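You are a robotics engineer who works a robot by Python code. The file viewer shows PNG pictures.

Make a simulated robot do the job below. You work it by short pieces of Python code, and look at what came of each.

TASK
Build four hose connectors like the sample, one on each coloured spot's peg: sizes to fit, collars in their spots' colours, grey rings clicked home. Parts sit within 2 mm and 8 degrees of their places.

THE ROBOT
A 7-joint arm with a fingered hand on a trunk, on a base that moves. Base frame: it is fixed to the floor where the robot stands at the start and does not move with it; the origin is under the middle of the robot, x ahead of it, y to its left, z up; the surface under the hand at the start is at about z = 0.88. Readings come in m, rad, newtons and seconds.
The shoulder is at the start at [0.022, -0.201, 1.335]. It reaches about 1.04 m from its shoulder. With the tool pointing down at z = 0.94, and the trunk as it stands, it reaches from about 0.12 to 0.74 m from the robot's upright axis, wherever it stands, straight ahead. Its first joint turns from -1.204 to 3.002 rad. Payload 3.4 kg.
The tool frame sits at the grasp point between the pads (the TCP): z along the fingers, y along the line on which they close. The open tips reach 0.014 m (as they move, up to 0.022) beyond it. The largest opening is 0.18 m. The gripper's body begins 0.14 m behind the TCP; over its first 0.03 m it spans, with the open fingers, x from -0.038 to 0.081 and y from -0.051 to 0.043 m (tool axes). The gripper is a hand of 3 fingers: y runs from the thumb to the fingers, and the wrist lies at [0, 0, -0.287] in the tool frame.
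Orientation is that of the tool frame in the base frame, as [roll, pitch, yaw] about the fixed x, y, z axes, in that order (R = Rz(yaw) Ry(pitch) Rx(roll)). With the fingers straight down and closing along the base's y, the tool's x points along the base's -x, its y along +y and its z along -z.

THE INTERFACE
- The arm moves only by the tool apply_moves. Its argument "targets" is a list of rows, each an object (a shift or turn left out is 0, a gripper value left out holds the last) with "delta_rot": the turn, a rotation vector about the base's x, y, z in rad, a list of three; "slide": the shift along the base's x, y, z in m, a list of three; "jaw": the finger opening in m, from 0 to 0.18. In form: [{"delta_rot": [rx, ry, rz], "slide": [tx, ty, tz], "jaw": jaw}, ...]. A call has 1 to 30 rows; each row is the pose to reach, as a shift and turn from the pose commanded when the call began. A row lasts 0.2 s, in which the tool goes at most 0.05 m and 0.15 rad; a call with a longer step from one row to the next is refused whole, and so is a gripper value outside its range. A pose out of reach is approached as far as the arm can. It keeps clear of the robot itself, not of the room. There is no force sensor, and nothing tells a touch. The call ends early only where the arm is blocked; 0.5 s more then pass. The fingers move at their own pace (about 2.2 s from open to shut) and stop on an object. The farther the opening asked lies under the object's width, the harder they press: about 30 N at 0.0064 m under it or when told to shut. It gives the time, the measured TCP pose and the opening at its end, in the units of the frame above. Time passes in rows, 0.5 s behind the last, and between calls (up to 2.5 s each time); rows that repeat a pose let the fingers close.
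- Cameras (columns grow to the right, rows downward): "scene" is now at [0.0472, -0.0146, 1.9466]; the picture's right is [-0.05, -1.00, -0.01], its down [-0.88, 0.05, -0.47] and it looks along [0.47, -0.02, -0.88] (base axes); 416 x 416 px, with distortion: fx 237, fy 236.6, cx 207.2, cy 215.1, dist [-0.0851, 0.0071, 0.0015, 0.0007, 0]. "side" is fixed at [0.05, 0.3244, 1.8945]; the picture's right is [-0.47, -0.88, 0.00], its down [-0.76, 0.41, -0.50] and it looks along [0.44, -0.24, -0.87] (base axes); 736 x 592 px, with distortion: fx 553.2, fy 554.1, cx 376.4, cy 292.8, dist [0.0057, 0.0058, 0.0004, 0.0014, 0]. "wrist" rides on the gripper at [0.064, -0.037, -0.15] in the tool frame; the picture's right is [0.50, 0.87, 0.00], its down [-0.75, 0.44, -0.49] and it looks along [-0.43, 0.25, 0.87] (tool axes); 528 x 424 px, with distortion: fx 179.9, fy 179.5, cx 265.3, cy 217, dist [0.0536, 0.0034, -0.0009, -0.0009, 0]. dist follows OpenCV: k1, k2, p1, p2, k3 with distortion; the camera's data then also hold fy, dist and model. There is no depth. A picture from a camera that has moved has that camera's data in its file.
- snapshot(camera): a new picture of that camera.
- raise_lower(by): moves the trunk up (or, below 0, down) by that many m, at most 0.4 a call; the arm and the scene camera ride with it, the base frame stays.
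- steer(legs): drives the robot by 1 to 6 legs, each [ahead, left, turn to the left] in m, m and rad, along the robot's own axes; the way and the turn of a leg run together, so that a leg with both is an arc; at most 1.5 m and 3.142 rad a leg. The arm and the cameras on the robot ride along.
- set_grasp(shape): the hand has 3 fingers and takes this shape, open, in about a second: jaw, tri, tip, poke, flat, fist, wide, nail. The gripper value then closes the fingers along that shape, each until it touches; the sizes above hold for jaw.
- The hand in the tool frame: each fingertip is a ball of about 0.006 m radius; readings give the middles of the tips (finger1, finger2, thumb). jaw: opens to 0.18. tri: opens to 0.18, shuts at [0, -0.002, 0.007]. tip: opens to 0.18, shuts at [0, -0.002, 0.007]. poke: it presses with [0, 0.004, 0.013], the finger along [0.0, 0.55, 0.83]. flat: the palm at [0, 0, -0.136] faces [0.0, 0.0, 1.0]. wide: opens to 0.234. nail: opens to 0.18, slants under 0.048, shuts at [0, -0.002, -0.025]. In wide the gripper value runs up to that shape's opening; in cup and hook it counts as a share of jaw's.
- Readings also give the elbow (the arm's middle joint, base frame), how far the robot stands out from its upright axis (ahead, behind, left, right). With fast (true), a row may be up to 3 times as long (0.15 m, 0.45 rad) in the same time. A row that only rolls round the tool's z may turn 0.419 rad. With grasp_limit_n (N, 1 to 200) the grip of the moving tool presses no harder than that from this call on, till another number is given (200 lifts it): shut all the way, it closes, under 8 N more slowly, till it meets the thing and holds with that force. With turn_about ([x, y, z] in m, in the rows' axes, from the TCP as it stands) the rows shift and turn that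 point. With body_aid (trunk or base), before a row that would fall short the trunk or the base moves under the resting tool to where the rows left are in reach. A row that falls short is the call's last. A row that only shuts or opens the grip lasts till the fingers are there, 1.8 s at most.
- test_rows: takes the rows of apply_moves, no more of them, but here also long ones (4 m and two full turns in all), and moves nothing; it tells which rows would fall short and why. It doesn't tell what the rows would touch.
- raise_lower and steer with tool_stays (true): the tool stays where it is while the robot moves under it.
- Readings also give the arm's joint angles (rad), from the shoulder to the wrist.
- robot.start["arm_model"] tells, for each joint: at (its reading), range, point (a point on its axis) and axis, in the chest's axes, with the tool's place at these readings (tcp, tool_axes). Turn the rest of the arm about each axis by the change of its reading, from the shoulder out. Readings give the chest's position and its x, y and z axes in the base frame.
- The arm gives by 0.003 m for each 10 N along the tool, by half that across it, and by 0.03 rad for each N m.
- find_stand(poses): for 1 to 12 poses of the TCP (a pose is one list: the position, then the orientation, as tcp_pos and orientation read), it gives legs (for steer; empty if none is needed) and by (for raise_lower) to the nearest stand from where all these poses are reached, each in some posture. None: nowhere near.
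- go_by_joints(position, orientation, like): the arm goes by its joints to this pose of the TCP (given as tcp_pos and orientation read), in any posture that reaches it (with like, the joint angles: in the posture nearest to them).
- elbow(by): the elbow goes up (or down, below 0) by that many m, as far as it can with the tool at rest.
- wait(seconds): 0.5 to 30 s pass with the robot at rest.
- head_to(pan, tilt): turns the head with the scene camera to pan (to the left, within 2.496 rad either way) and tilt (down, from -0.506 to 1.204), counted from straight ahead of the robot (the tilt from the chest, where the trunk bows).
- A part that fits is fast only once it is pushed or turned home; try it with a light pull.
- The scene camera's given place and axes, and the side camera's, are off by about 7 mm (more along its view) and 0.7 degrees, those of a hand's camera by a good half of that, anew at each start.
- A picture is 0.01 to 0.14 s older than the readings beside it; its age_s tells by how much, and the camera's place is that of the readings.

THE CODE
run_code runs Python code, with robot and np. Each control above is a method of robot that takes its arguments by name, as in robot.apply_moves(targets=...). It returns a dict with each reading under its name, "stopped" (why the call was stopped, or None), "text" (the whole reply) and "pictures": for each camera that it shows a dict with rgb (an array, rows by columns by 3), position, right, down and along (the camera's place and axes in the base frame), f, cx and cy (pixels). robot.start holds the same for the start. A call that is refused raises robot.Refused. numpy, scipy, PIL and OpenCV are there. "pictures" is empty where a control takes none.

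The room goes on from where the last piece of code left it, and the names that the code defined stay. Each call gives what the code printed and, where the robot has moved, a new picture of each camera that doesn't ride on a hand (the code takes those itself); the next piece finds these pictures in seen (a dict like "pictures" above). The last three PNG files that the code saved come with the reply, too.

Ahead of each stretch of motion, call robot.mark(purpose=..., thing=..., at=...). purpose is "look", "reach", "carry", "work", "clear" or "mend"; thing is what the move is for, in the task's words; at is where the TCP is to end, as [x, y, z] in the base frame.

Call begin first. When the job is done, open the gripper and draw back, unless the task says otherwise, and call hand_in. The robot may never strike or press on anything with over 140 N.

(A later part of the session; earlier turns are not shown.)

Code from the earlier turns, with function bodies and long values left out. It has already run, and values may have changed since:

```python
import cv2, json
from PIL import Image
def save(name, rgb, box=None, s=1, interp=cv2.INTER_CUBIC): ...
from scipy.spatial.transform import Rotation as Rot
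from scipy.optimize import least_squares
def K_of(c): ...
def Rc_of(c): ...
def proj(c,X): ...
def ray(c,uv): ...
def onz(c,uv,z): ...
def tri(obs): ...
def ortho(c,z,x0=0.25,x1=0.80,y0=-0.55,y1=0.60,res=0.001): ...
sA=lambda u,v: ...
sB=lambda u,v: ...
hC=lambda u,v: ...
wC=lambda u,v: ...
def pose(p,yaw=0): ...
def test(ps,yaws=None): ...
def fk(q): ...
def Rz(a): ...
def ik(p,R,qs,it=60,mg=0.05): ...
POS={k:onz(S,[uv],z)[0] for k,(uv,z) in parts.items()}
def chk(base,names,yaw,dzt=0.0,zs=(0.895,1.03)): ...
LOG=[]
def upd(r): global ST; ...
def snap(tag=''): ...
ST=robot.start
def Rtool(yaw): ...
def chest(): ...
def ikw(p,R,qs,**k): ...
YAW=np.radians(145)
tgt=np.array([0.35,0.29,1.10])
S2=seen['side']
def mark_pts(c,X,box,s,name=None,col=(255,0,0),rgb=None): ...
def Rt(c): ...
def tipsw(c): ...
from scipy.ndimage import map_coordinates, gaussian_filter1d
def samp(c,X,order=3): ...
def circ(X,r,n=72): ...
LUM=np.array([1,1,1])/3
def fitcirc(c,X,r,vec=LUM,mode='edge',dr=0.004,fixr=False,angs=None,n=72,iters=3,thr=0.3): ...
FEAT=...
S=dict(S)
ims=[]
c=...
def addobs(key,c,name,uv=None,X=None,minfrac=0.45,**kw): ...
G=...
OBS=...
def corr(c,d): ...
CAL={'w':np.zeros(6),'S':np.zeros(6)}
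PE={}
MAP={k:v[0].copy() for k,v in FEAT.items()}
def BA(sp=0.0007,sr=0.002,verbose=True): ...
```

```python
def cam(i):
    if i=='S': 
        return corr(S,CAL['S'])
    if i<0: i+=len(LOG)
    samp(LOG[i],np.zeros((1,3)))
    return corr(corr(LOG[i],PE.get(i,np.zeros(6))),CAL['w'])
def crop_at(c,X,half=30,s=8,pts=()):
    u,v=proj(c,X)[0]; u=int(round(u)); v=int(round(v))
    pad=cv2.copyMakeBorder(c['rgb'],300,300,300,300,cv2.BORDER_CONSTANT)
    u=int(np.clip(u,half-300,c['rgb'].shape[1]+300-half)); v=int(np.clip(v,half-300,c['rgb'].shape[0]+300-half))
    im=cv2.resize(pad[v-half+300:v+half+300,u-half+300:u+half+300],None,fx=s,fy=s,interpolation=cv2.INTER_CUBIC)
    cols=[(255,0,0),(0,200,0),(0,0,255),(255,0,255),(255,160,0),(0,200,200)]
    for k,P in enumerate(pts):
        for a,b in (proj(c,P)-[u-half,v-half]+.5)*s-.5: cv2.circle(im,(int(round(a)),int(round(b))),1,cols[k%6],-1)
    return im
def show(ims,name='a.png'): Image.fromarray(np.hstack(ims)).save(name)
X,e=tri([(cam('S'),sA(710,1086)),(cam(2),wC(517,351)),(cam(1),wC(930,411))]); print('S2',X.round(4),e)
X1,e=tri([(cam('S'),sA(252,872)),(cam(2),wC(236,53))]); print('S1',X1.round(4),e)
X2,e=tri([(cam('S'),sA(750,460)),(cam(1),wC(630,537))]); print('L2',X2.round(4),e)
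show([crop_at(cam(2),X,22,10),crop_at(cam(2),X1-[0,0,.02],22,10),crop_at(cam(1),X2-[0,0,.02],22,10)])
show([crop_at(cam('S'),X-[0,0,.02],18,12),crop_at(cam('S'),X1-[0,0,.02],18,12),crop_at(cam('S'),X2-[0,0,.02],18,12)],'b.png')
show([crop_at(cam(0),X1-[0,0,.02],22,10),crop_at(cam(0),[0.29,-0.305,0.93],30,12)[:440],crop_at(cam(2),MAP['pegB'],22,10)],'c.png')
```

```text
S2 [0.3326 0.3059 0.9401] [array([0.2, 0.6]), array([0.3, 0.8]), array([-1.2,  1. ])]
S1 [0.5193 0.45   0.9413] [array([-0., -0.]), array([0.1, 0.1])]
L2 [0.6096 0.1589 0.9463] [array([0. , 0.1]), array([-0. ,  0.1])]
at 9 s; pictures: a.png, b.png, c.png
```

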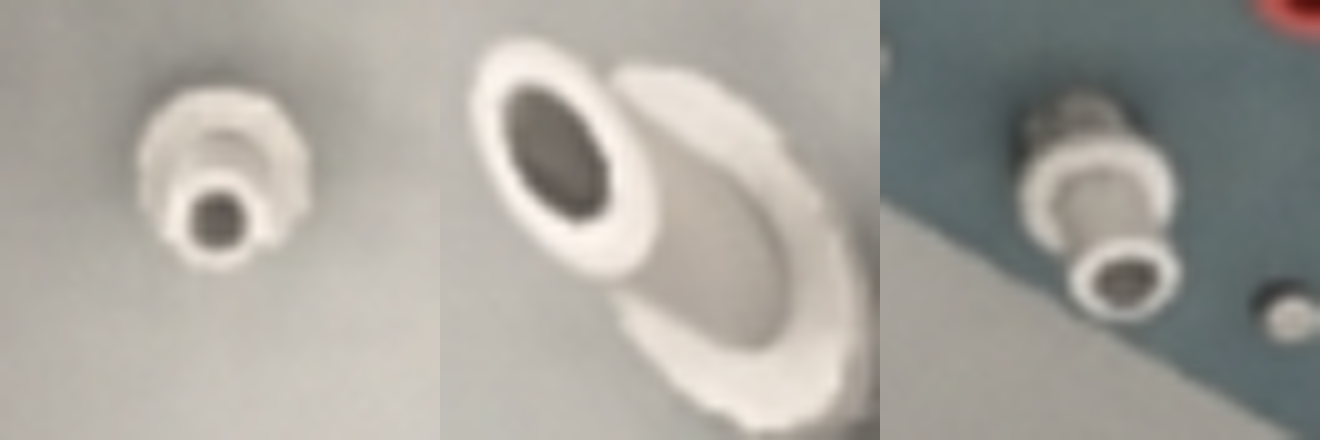

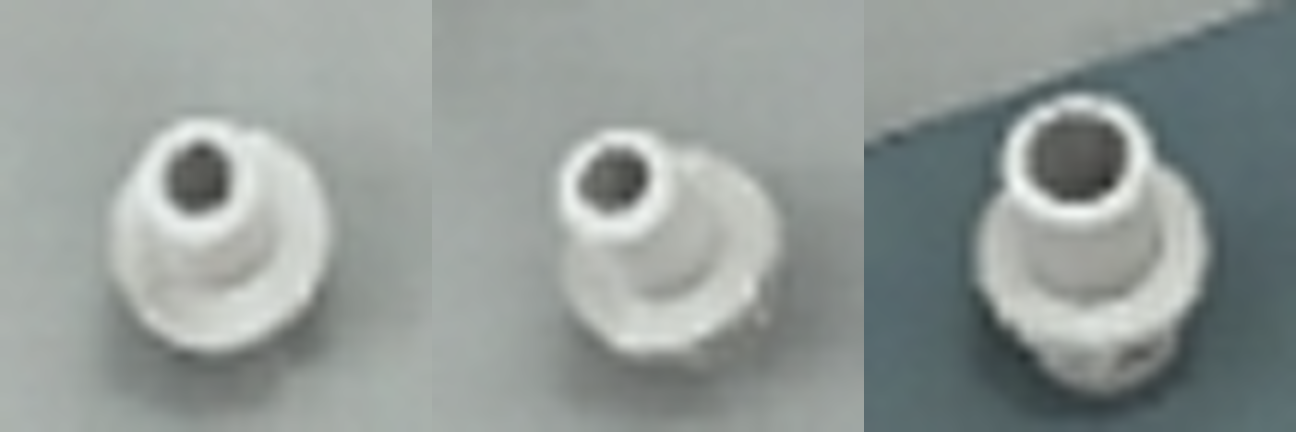

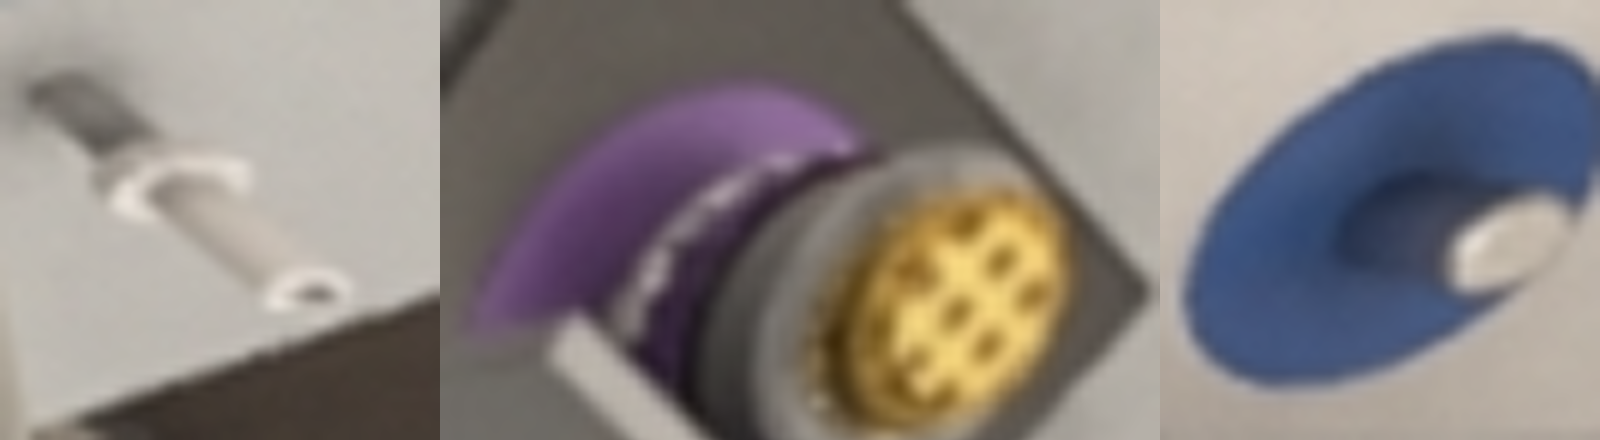

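```python
for nm,Xb,cs,rb,ro in (('S2',X,[2,'S'],.005,.0085),('S1',X1,[2,'S'],.005,.0085),('L2',X2,[1,'S'],.0085,.012)):
    obs=[]
    for i in cs:
        o=fitcirc(cam(i),Xb,rb,LUM,dr=0.003); obs.append((cam(i),o['uv']))
        o2=fitcirc(cam(i),o['X'],ro,-LUM,dr=0.002)
        print(nm,i,o['X'].round(4),round(o['r'],4),o['frac'],'outer',round(o2['r'],4),o2['frac'])
    print(tri(obs))
def wire(X,prof,n=36): return [circ(np.r_[X[:2],X[2]+dz],r,n) for dz,r in prof]
prof=[(0,.0085),(-.030,.0085),(-.030,.0155),(-.037,.0155),(-.059,.008)]
show([crop_at(cam(0),X1-[0,0,.03],22,12,wire(X1,prof,16)),crop_at(cam(2),X1-[0,0,.015],22,12,wire(X1,prof)),crop_at(cam('S'),X1-[0,0,.02],22,12,wire(X1,prof))])
ims=[]
for k,i,r_ in (('pegB',2,.008),('pegR',0,.008),('pegY',0,.0045),('pegB',1,.008)):
    ims.append(crop_at(cam(i),MAP[k]+[0,0,.01],18,10,wire(MAP[k],[(0,r_),(0.022,r_)],20)))
show(ims,'b.png')
```

```text
S2 2 [0.3333 0.3062 0.9401] 0.0051 1.0 outer 0.0088 0.9027777777777778
S2 S [0.3334 0.3061 0.9401] 0.005 1.0 outer 0.0087 0.8333333333333334
(array([0.33335208, 0.30616132, 0.94027131]), [array([0., 0.]), array([-0.,  0.])])
S1 2 [0.5195 0.4495 0.9413] 0.0052 1.0 outer 0.0089 1.0
S1 S [0.5193 0.4498 0.9413] 0.0052 1.0 outer 0.0088 0.9583333333333334
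(array([0.51980988, 0.44995319, 0.94042583]), [array([0., 0.]), array([-0., -0.])])
L2 1 [0.6101 0.1605 0.9463] 0.008 1.0 outer 0.0134 0.9861111111111112
L2 S [0.6097 0.1586 0.9463] 0.0088 1.0 outer 0.0124 1.0
(array([0.60872404, 0.15893949, 0.94808588]), [array([ 0., -0.]), array([-0., -0.])])
at 9 s; pictures: a.png, b.png
```

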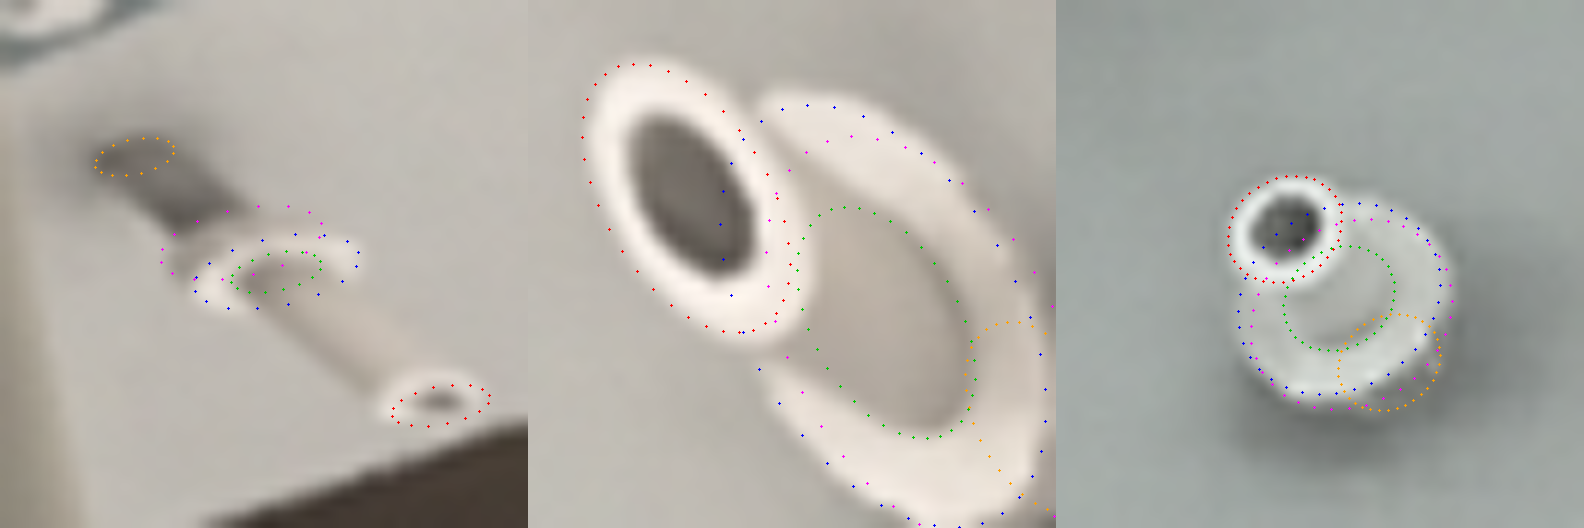

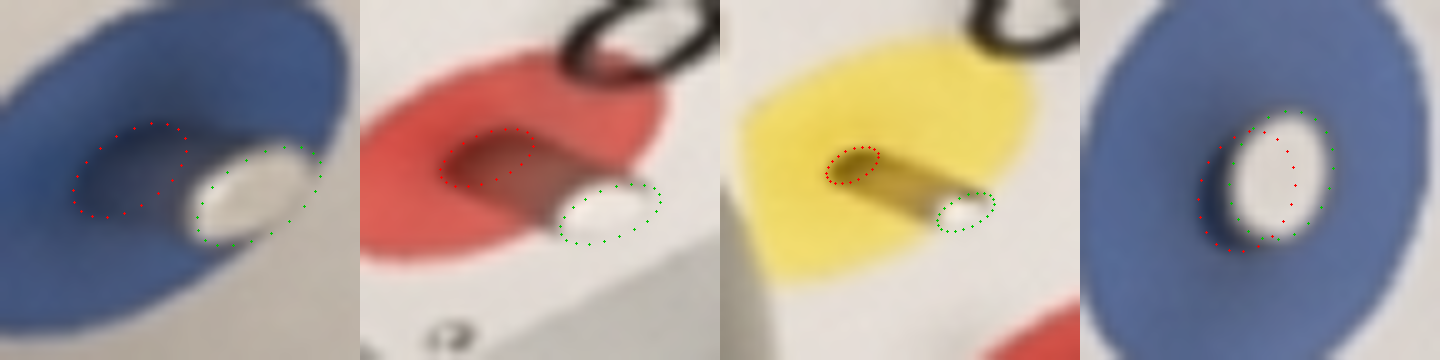

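```python
CMD={'p':tgt.copy(),'R':Rtool(YAW),'jaw':0.18}
def curve(pts,rad=0.04):
    pts=[np.array(p,float) for p in pts]; out=[pts[0]]
    for i in range(1,len(pts)-1):
        a,b,c_=pts[i-1],pts[i],pts[i+1]; la=np.linalg.norm(b-a); lc=np.linalg.norm(c_-b)
        if la<1e-6 or lc<1e-6: continue
        rr=rad[i-1] if hasattr(rad,'__len__') else rad
        A=b+(a-b)/la*min(rr,la*(0.5 if i>1 else 0.9)); C=b+(c_-b)/lc*min(rr,lc*(0.5 if i<len(pts)-2 else 0.9))
        out+=[(1-t)**2*A+2*t*(1-t)*b+t*t*C for t in np.linspace(0,1,12)]
    out.append(pts[-1]); out=np.array(out)
    s=np.r_[0,np.cumsum(np.linalg.norm(np.diff(out,axis=0),axis=1))]
    return out,s
def plan(wps,R=None,jaw=None,v=0.045,v0=0.012,v1=0.008,acc=0.012,rad=0.04,nmin=1,jspan=(0,0),rspan=(0,1),slow0=0.0,slow1=0.0):
    out,s=curve([CMD['p']]+list(wps),rad); L=s[-1]
    R=CMD['R'] if R is None else R
    rv=Rot.from_matrix(R@CMD['R'].T).as_rotvec(); ang=np.linalg.norm(rv)
    if L>1e-6:
        g=np.linspace(0,L,400)
        vv=np.minimum(v,np.minimum(np.sqrt(v0**2+2*acc*np.maximum(g-slow0,0)),np.sqrt(v1**2+2*acc*np.maximum(L-g-slow1,0))))
        t=np.r_[0,np.cumsum(np.diff(g)/(0.5*(vv[1:]+vv[:-1])))]
        n=int(max(np.ceil(t[-1]),nmin,np.ceil(ang/0.135/(rspan[1]-rspan[0]))))
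        ss=np.interp(np.arange(1,n+1)/n*t[-1],t,g)
    else:
        n=int(max(nmin,np.ceil(ang/0.135))); ss=np.zeros(n)
    rows=[]
    for k in range(n):
        p=np.array([np.interp(ss[k],s,out[:,j]) for j in range(3)]); u=(k+1)/n
        fr=np.clip((u-rspan[0])/(rspan[1]-rspan[0]),0,1)
        row={'slide':list(map(float,p-CMD['p'])),'delta_rot':list(map(float,rv*fr))}
        if jaw is not None and u>jspan[0]: row['jaw']=float(jaw)
        rows.append(row)
    return rows,R
def send(rows,**kw):
    r=upd(robot.apply_moves(targets=rows,**kw))
    CMD['p']=CMD['p']+np.array(rows[-1].get('slide',[0,0,0])); CMD['R']=Rot.from_rotvec(rows[-1].get('delta_rot',[0,0,0])).as_matrix()@CMD['R']
    for row in rows:
        if 'jaw' in row: CMD['jaw']=row['jaw']
    d=np.array(r['tcp_pos'])-CMD['p']; dr=Rot.from_matrix(Rot.from_euler('xyz',r['orientation']).as_matrix()@CMD['R'].T).as_rotvec()
    print('t %.1f n %d cmd'%(r['time_s'],len(rows)),CMD['p'].round(4),'err mm',(d*1000).round(1),'mrad',(dr*1000).round(0),'w',r['width'],'tips',(np.array(r['fingertips'])*1000).round(1).tolist())
    return r
def go(wps,limit=None,extra=(),check=False,**k):
    rows,R=plan(wps,**k)
    for e_ in extra: rows.append({**rows[-1],**e_})
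    if check:
        t=robot.test_rows(targets=rows)['text']
        if not t.startswith('every row'): raise RuntimeError(t)
    return send(rows,**({} if limit is None else {'grasp_limit_n':limit}))
bS2=np.array([0.3334,0.3062,0.9403])
r=go([[bS2[0],bS2[1],1.04],[bS2[0],bS2[1],0.975]],jaw=0.045,nmin=8,check=True)
c=snap('over S2'); print(r['text']); save('a.png',c['rgb'],None,2)
save('b.png',c['rgb'],(165,130,365,300),6)
```

```text
t 10.9 n 8 cmd [0.3334 0.3062 0.975 ] err mm [1.3 0.8 0.8] mrad [0. 5. 2.] w 0.0462 tips [[22.8, 14.9, 6.3], [-22.9, 14.1, 6.5], [0.0, -26.8, 7.6]]
time_s: 10.9
tcp_pos: [0.3347, 0.307, 0.9758]
orientation: [3.139, 0.004, -0.609]
width: 0.0462
shape: jaw
fingertips: [[0.0228, 0.0149, 0.0063], [-0.0229, 0.0141, 0.0065], [0.0, -0.0268, 0.0076]]
joint angles: [1.346, 0.557, -1.517, 2.105, -1.775, 1.607, 0.581]
elbow: [0.3586, -0.0537, 1.2559]
joints allow a turn about the tool's z of: [2.443, -3.491]
trunk travel left (down, up): [-0.441, 0.102]
robot x, y, heading: [-0.0023, 0.3204, 0.004]
stands out: [0.457, 0.262, 0.246, 0.44]
chest position: [0.0057, 0.326, 1.3343]
chest axes: [[1.0, 0.0043, -0.009], [-0.0044, 1.0, -0.0026], [0.009, 0.0027, 1.0]]
head pan, tilt: [-0.051, 1.08]
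at 11 s; pictures: scene, side, a.png, b.png
```

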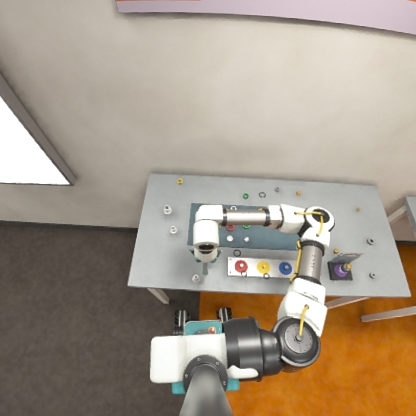

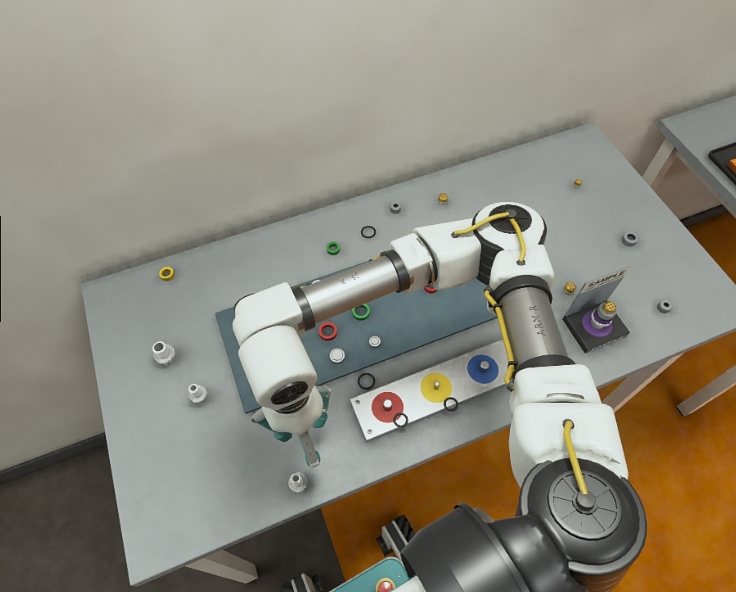

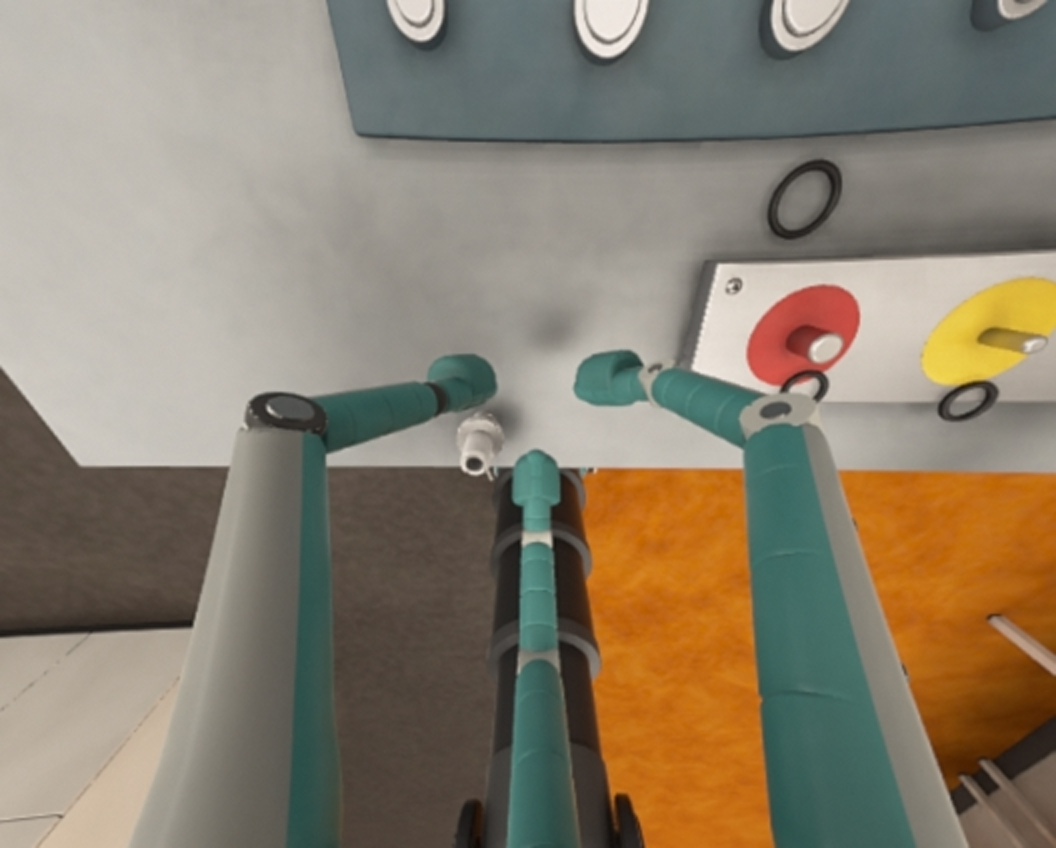

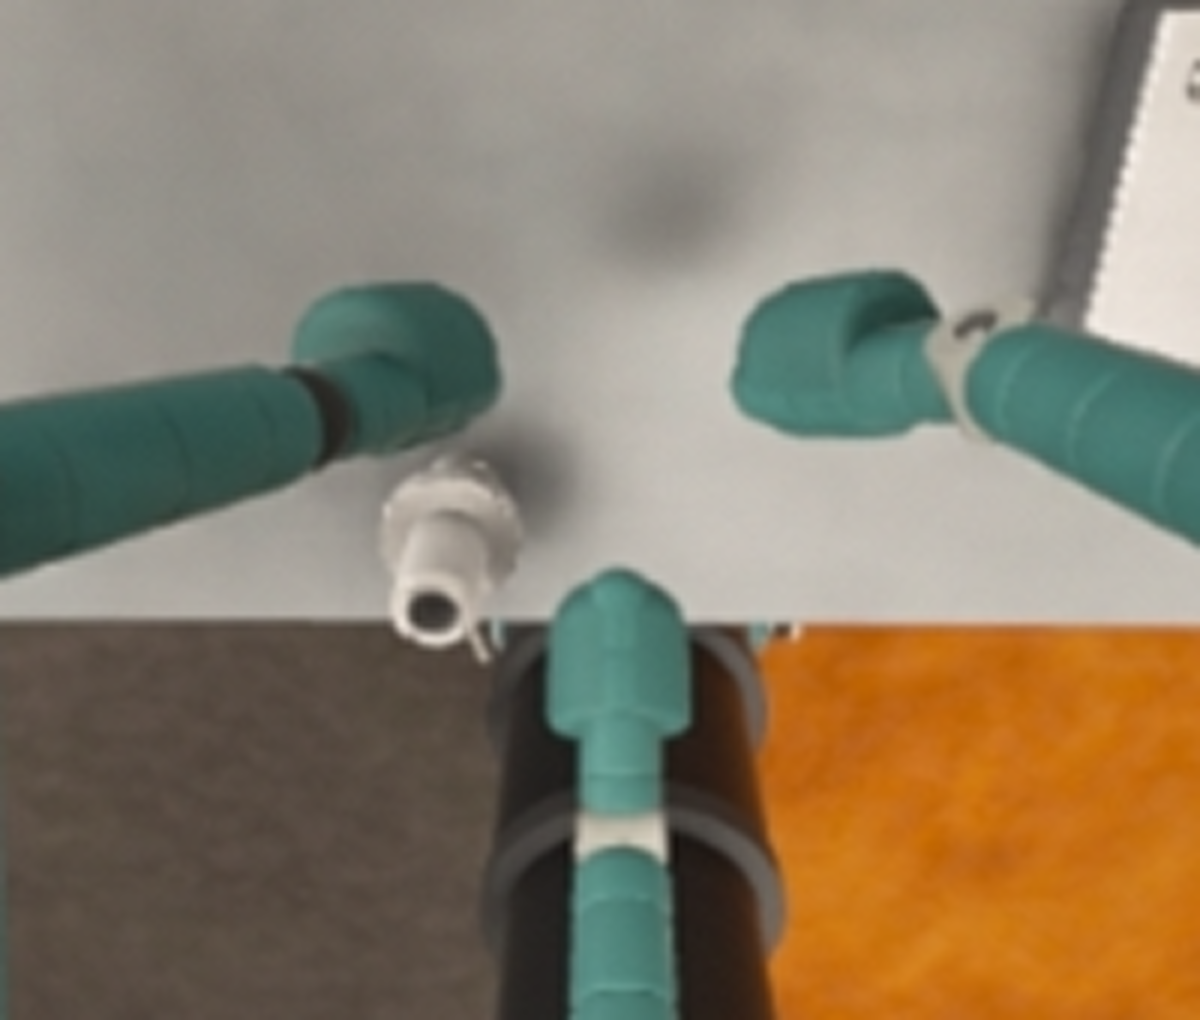

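```python
c=snap('over S2 again')
def side():
    c=dict(robot.snapshot(camera='side')['pictures']['side']); return corr(c,CAL['S'])
s=side()
o=fitcirc(cam(-1),onz(cam(-1),[(237,231)],0.9403)[0],.005,LUM,dr=0.003); print(o['X'],o['r'],o['frac'])
o2=fitcirc(s,o['X'],.005,LUM,dr=0.004); print(o2['X'],o2['r'],o2['frac'])
Xn,e=tri([(cam(-1),o['uv']),(s,o2['uv'])]); print(Xn,e)
prof=[(0,.00875),(-.028,.00875),(-.028,.016),(-.035,.016),(-.058,.008)]
show([crop_at(cam(-1),Xn-[0,0,.03],22,12,wire(o['X'],prof,24)),crop_at(s,Xn-[0,0,.02],22,12,wire(o['X'],prof,24)),crop_at(cam(-2),Xn-[0,0,.03],22,12)])
d=np.abs(s['rgb'].astype(int)-S['rgb']).sum(2).clip(0,255).astype(np.uint8); Image.fromarray(d).save('b.png')
```

```text
[0.28653588 0.34678155 0.9403    ] 0.005125038080498151 1.0
[0.28693316 0.34864763 0.9403    ] 0.005279520692709448 1.0
[0.28669347 0.34772716 0.9402715 ] [array([-0.8, -0.1]), array([ 0.6, -0.1])]
at 11 s; pictures: a.png, b.png
```

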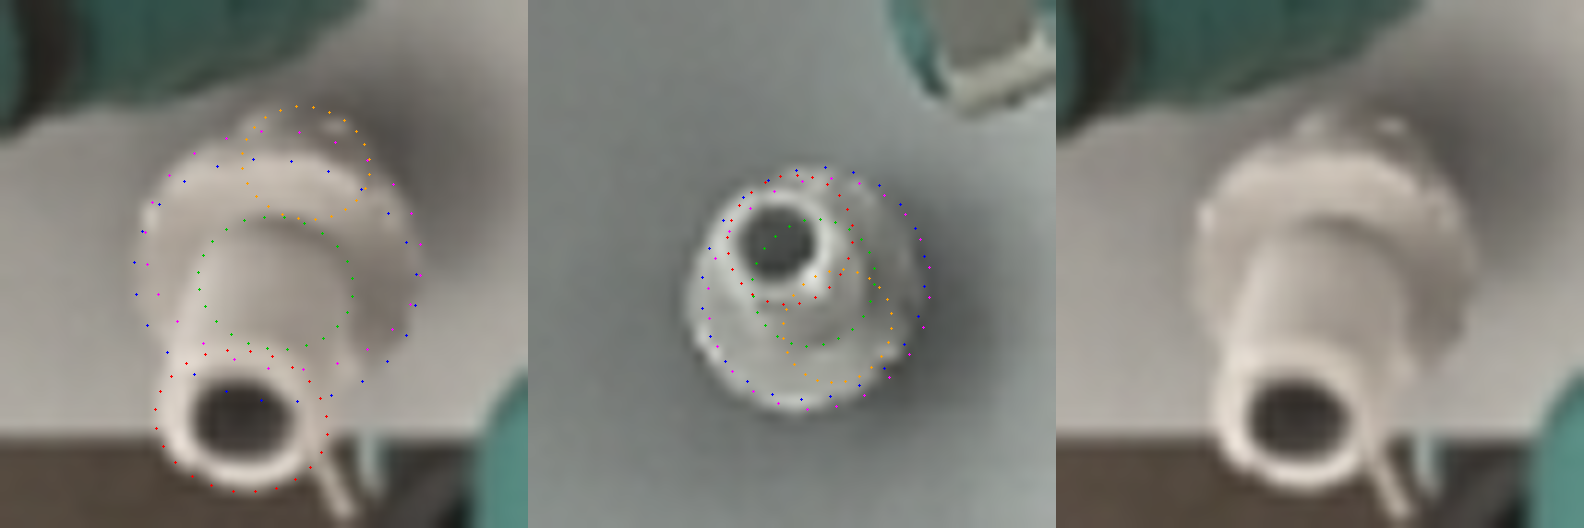

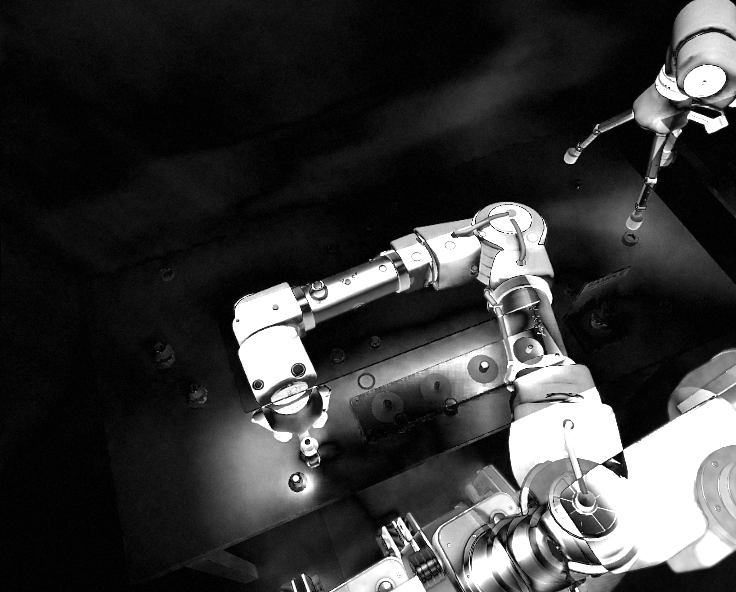

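```python
GONE=set()
def autoobs(i,minfrac=0.5,verbose=True,skip=()):
    if i<0: i+=len(LOG)
    global OBS
    OBS=[o for o in OBS if o[0]!=i]
    c=cam(i); out={}
    for k,(X0,r_,vec,mode) in FEAT.items():
        if mode is None or k in GONE or k in skip: continue
        X=MAP[k]
        if ((X-c['position'])@c['along'])/np.linalg.norm(X-c['position'])<0.45: continue
        u,v=proj(c,X)[0]
        if not(5<u<523 and 5<v<419): continue
        o=fitcirc(c,X,r_,vec,mode,dr=0.003)
        if o and o['frac']>=minfrac and abs(o['r']-r_)<0.0012 and np.linalg.norm(o['X']-X)<0.004:
            OBS.append((i,k,o['uv'])); out[k]=(((o['X']-X)[:2]*1000).round(1).tolist(),round(float(o['frac']),2))
    if verbose: print(i,out)
    return out
FEAT['oS1']=(FEAT['oS1'][0],0.0118,LUM,'dark'); FEAT['oS2']=(FEAT['oS2'][0],0.0118,LUM,'dark')
autoobs(4); 
FEAT['mNL']; OBS.append((4,'mNL',np.array(wC(355,134))))
BA()
c=cam(4)
o=fitcirc(c,onz(c,[(237,231)],0.9403)[0],.005,LUM,dr=0.003); print(o['X'],o['r'],o['frac'])
s=side(); o2=fitcirc(s,o['X'],.005,LUM,dr=0.004); print(o2['X'],o2['r'],o2['frac'])
print(tri([(c,o['uv']),(s,o2['uv'])]))
print('cam in tool (cmd)',((LOG[4]['position']-CMD['p'])@CMD['R']).round(4),(CMD['R'].T@Rc_of(LOG[4])).round(3).tolist())
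show([crop_at(c,tipsw(LOG[4]).mean(0),55,10,[tipsw(LOG[4])]+[circ(t,0.006,16) for t in tipsw(LOG[4])])])
```

```text
4 {'pegR': ([0.5, -1.4], 0.96), 'pegY': ([1.3, -0.5], 0.64), 'oL2': ([0.2, -0.4], 0.89), 'oS1': ([1.2, -0.7], 0.61), 'oS2': ([0.9, -0.1], 0.97)}
wrist [-1.7  0.8  1.3  7.3  0.9  1.8] sd [1.2 1.8 2.6 2.2 2.3 3.1] side [-0.8  1.  -5.4  4.2  0.8 -9.7]
0 [ 0.1 -0.2  0.3  1.3 -1.3 -0.7] rms 0.4 6
1 [-0.2  0.1 -0.1 -0.1  0.3 -0.1] rms 0.36 12
2 [ 0.4 -0.   0.  -0.3  1.5 -0.7] rms 0.32 9
4 [-0.4  0.2 -0.2  0.1 -0.3  2. ] rms 0.66 6
S [0. 0. 0. 0. 0. 0.] rms 0.46 16
disc0 [0.4886 0.3434 0.8989] [1.3 1.5 3.4]
disc1 [0.4812 0.2636 0.8989] [1.1 1.2 3.4]
disc2 [0.4737 0.1838 0.8989] [0.9 1.  3.4]
disc3 [0.4663 0.104  0.8989] [0.8 0.8 3.4]
mFL [0.6786 0.3647 0.888 ] [2.3 2.2 3.4]
mFR [ 0.6201 -0.2712  0.888 ] [1.9 1.7 3.4]
mNL [0.4528 0.3856 0.888 ] [1.4 1.7 3.4]
mNR [ 0.3941 -0.2497  0.888 ] [1.2 1.3 3.4]
oL1 [ 0.7221 -0.0133  0.883 ] [1.7 1.5 3.4]
oL2 [0.4045 0.1552 0.883 ] [0.8 0.8 3.4]
oS1 [0.3013 0.1373 0.9036] [0.7 0.7 3.4]
oS2 [0.2839 0.0398 0.9035] [0.6 0.6 3.4]
pegB [ 0.3159 -0.0529  0.902 ] [0.7 0.7 3.4]
pegG [ 0.3065 -0.1526  0.902 ] [0.9 1.  3.4]
pegR [0.3346 0.1464 0.902 ] [0.7 0.7 3.4]
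pegY [0.3252 0.0467 0.902 ] [0.6 0.6 3.4]
[0.2866166  0.34803173 0.9403    ] 0.005121871183610818 1.0
[0.28665969 0.34859718 0.9403    ] 0.0052815856019523 1.0
(array([0.28660974, 0.34832903, 0.94021053]), [array([-0.2, -0. ]), array([ 0.2, -0. ])])
cam in tool (cmd) [ 0.0646 -0.0383 -0.1498] [[0.504, -0.75, -0.428], [0.864, 0.438, 0.249], [0.001, -0.496, 0.869]]
at 11 s; pictures: a.png
```

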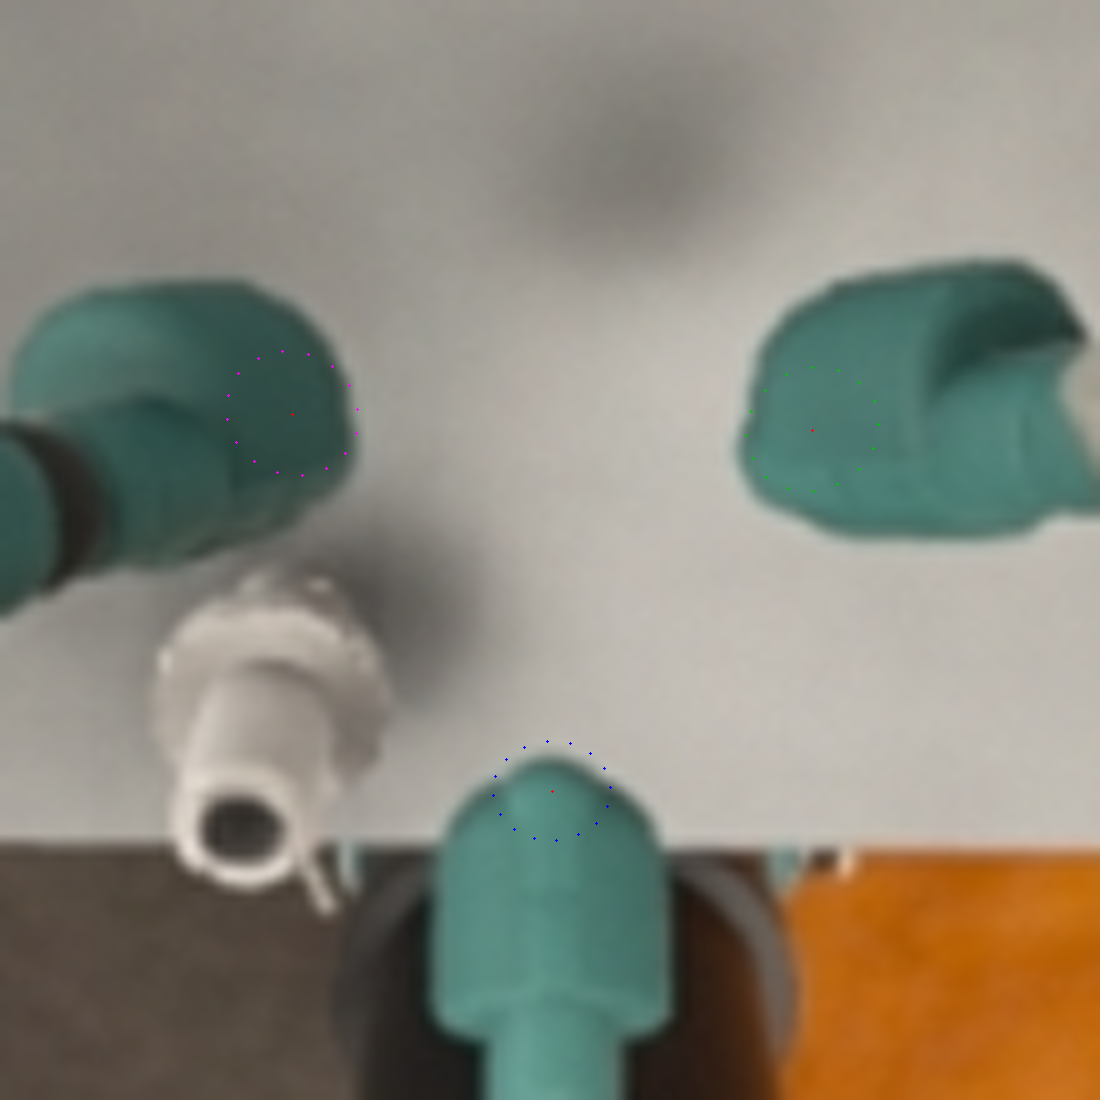

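```python
bS2=np.array([0.2866,0.3483,0.9402])
robot.mark(purpose='reach',thing='small white body for the green spot',at=[bS2[0],bS2[1],0.931])
r=go([[bS2[0],bS2[1],0.975],[bS2[0],bS2[1],0.931]],rad=0.018,v=0.025,check=True)
c=snap('at S2'); autoobs(-1); c=cam(-1)
o=fitcirc(c,bS2,.0051,LUM,dr=0.003); print(o['X'],o['r'],o['frac'])
def toolpose(i=-1):
    """true tool pose from the camera's reported pose"""
    c=LOG[i]; R=Rc_of(c)@RCT.T; return c['position']-R@PCT,R
RCT=Rot.from_matrix([Rt(c).T@Rc_of(c) for c in LOG]).mean().as_matrix(); PCT=np.array([0.064,-0.037,-0.150])
print(RCT.round(4), np.array([(c['position']-c['tcp'])@Rt(c) for c in LOG]).round(4))
p,R=toolpose(); print(p.round(4),(Rot.from_matrix(R@CMD['R'].T).as_rotvec()*1000).round(1))
show([crop_at(c,p,55,10,wire(o['X'],prof,24))])
```

```text
t 12.4 n 5 cmd [0.2866 0.3483 0.931 ] err mm [-1.6  0.3  0.1] mrad [0. 5. 2.] w 0.0466 tips [[25.2, 14.0, 6.1], [-24.9, 14.1, 6.8], [0.5, -28.7, 7.4]]
5 {'pegR': ([-0.4, -1.7], 0.5), 'oS1': ([-0.1, -0.7], 0.74)}
[0.28575422 0.34658673 0.9402    ] 0.005286986024515339 1.0
[[ 5.012e-01 -7.532e-01 -4.260e-01]
 [ 8.653e-01  4.366e-01  2.462e-01]
 [ 6.000e-04 -4.920e-01  8.706e-01]] [[ 0.0634 -0.0366 -0.1519]
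 [ 0.0654 -0.0368 -0.1508]
 [ 0.0627 -0.0387 -0.151 ]
 [ 0.0635 -0.0364 -0.1493]
 [ 0.0635 -0.0364 -0.1493]
 [ 0.0628 -0.0351 -0.1502]]
[0.2831 0.3475 0.9313] [-0.4  3.4  3.9]
at 12 s; pictures: scene, side, a.png
```

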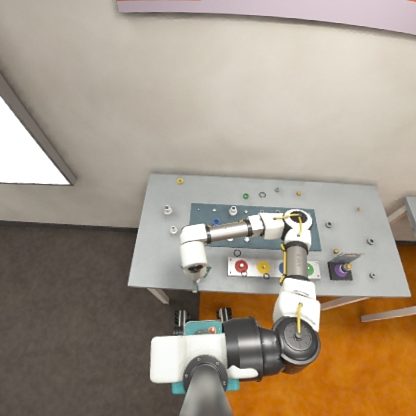

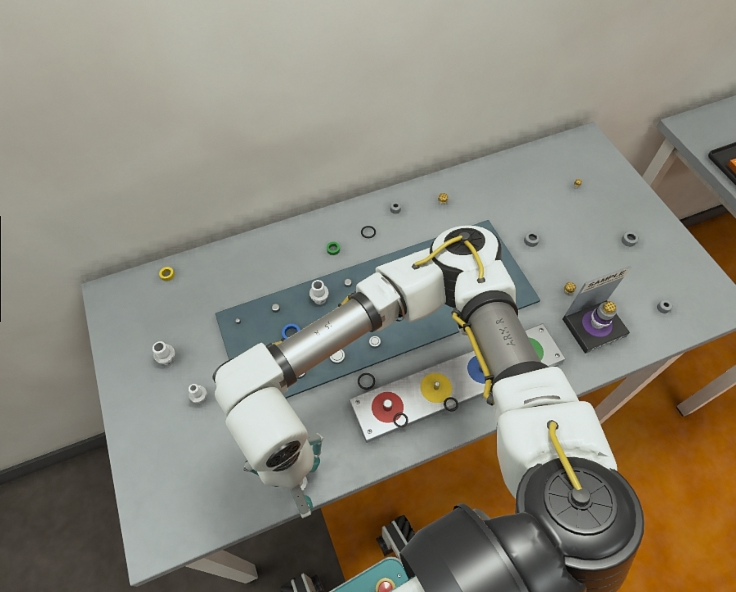

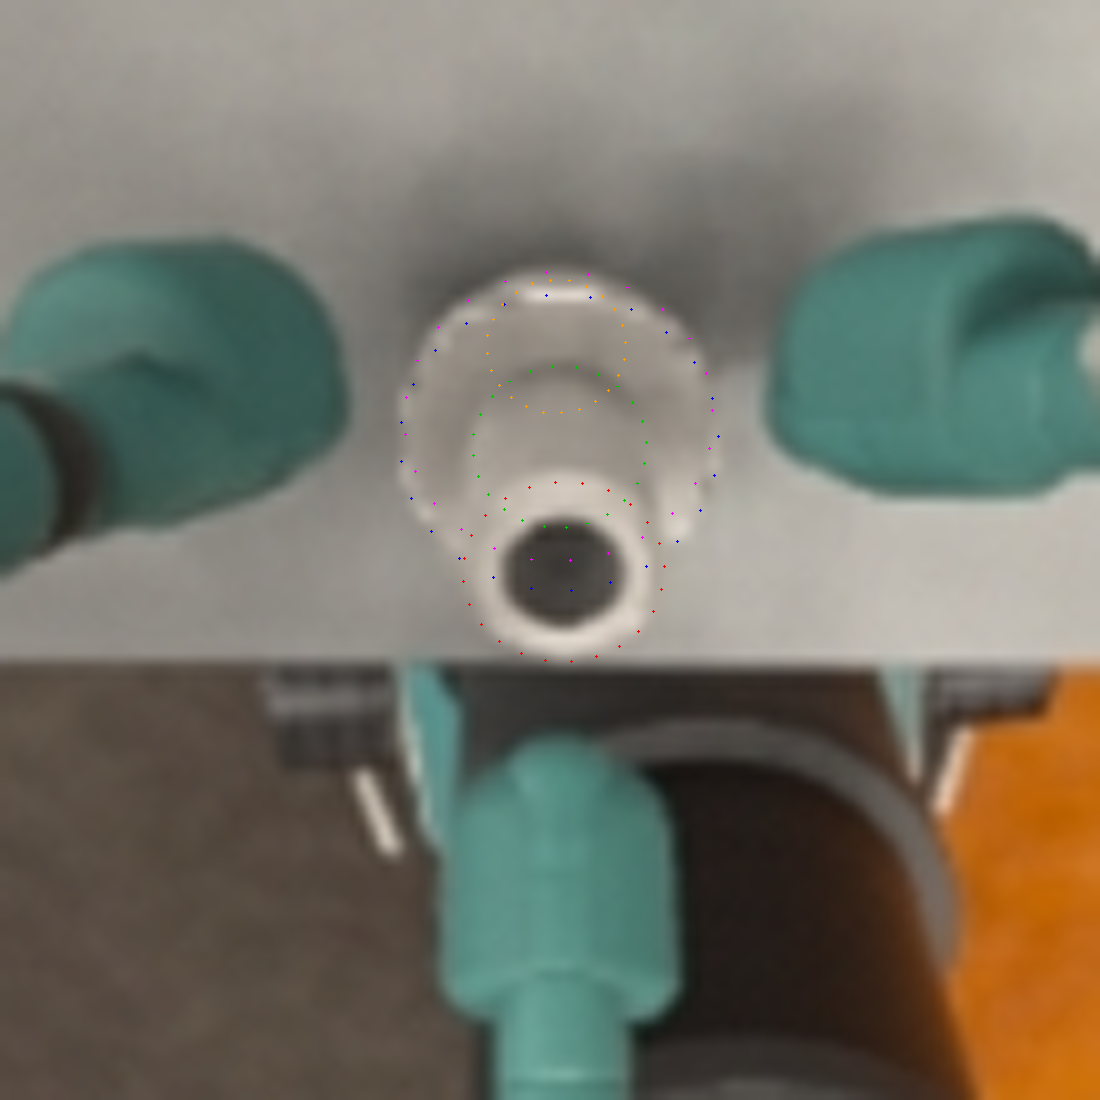

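```python
iA=len(LOG)-1
r=send([{'slide':[0.0012,0,0],'jaw':0.03},{'slide':[0.0012,0,0],'jaw':0.0}],grasp_limit_n=12)
c=snap('closed S2'); autoobs(-1); c=cam(-1)
o=fitcirc(c,bS2,.0051,LUM,dr=0.003); print(o['X'],o['r'],o['frac'],o['uv'])
p,R=toolpose(); print(p.round(4),(Rot.from_matrix(R@CMD['R'].T).as_rotvec()*1000).round(1))
show([crop_at(c,p,55,10,wire(o['X'],prof,24))])
```

```text
t 14.4 n 2 cmd [0.2878 0.3483 0.931 ] err mm [-2.2  0.  -0.4] mrad [0. 5. 2.] w 0.0135 tips [[13.1, 8.1, 7.6], [-9.8, 6.3, 7.3], [0.1, -12.4, 6.7]]
6 {'oS1': ([1.1, 0.3], 0.69)}
[0.28590715 0.34543793 0.9402    ] 0.005251183668342798 1.0 [270.31172838 212.15641971]
[0.2858 0.3482 0.9297] [-1.5  3.6  3.5]
at 14 s; pictures: scene, side, a.png
```

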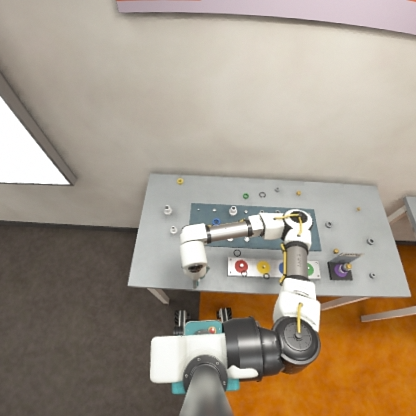

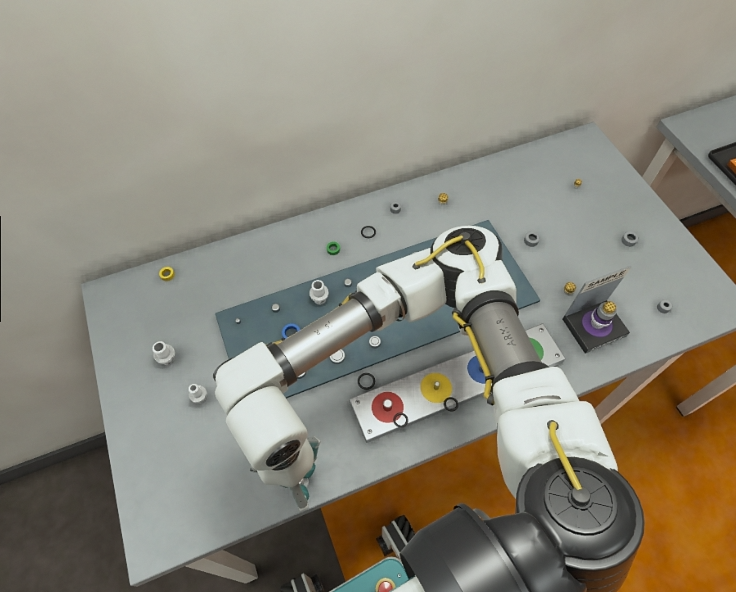

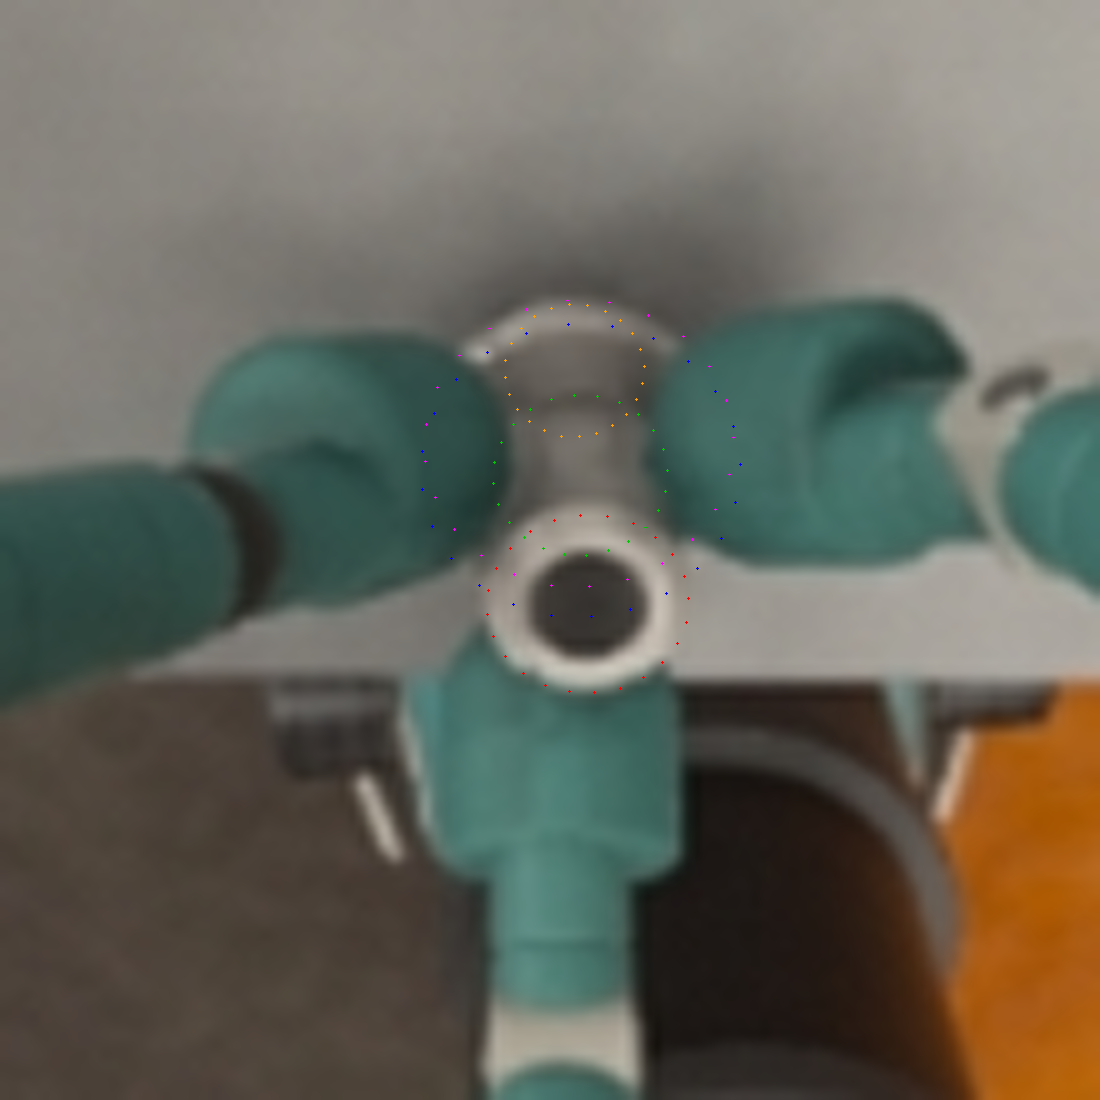

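```python
for i,(p_) in {2:[0.35,0.29,1.10],3:[0.3334,0.3062,0.975],4:[0.3334,0.3062,0.975],5:[0.2866,0.3483,0.931],6:[0.2878,0.3483,0.931]}.items():
    LOG[i]['cp']=np.array(p_); LOG[i]['cR']=Rtool(YAW)
def snap(tag=''):
    c=dict(robot.snapshot(camera='wrist')['pictures']['wrist'])
    c.update(tag=tag,tcp=np.array(ST['tcp_pos']),ori=np.array(ST['orientation']),tips=np.array(ST['fingertips']),q=np.array(ST['joint angles']),cp=CMD['p'].copy(),cR=CMD['R'].copy())
    LOG.append(c); return c
g=MAP['pegG']
robot.mark(purpose='carry',thing='small white body onto the green spot\'s peg',at=[g[0],g[1],0.952])
r=go([[0.2878,0.3483,1.005],[0.335,0.10,1.01],[g[0],g[1],1.005],[g[0],g[1],0.982]],rad=[0.04,0.1,0.02],v0=0.008,check=True)
c=snap('over G'); autoobs(-1); save('a.png',c['rgb'],None,2); print(r['text'])
c=cam(-1); p,R=toolpose()
show([crop_at(c,p-[0,0,.02],50,8),crop_at(c,[0.29,-0.307,0.94],50,8)],'b.png')
```

```text
t 19.0 n 16 cmd [ 0.3065 -0.1526  0.982 ] err mm [-1.3 -1.1 -1.2] mrad [-4. -2. -4.] w 0.0141 tips [[13.1, 8.1, 7.6], [-9.0, 5.9, 5.2], [-0.2, -10.2, 7.1]]
7 {'pegR': ([-3.5, -1.5], 0.53), 'pegY': ([-3.3, -1.0], 0.92), 'pegB': ([-3.3, -0.5], 0.92), 'pegG': ([-3.3, -0.4], 0.58), 'oS2': ([-3.1, -1.5], 1.0)}
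time_s: 19.0
tcp_pos: [0.3052, -0.1537, 0.9808]
orientation: [3.14, -0.004, -0.615]
width: 0.0141
shape: jaw
fingertips: [[0.0131, 0.0081, 0.0076], [-0.009, 0.0059, 0.0052], [-0.0002, -0.0102, 0.0071]]
joint angles: [1.253, 1.791, -1.482, 2.002, -1.607, 1.333, -0.733]
elbow: [-0.0266, -0.2632, 1.3524]
joints allow a turn about the tool's z of: [3.665, -2.269]
trunk travel left (down, up): [-0.441, 0.102]
robot x, y, heading: [-0.0023, 0.3204, 0.004]
stands out: [0.403, 0.264, 0.246, 0.646]
chest position: [0.0033, 0.3218, 1.3336]
chest axes: [[1.0, 0.0043, -0.0071], [-0.0043, 1.0, 0.0005], [0.0071, -0.0004, 1.0]]
head pan, tilt: [-0.051, 1.08]
at 19 s; pictures: scene, side, a.png, b.png
```

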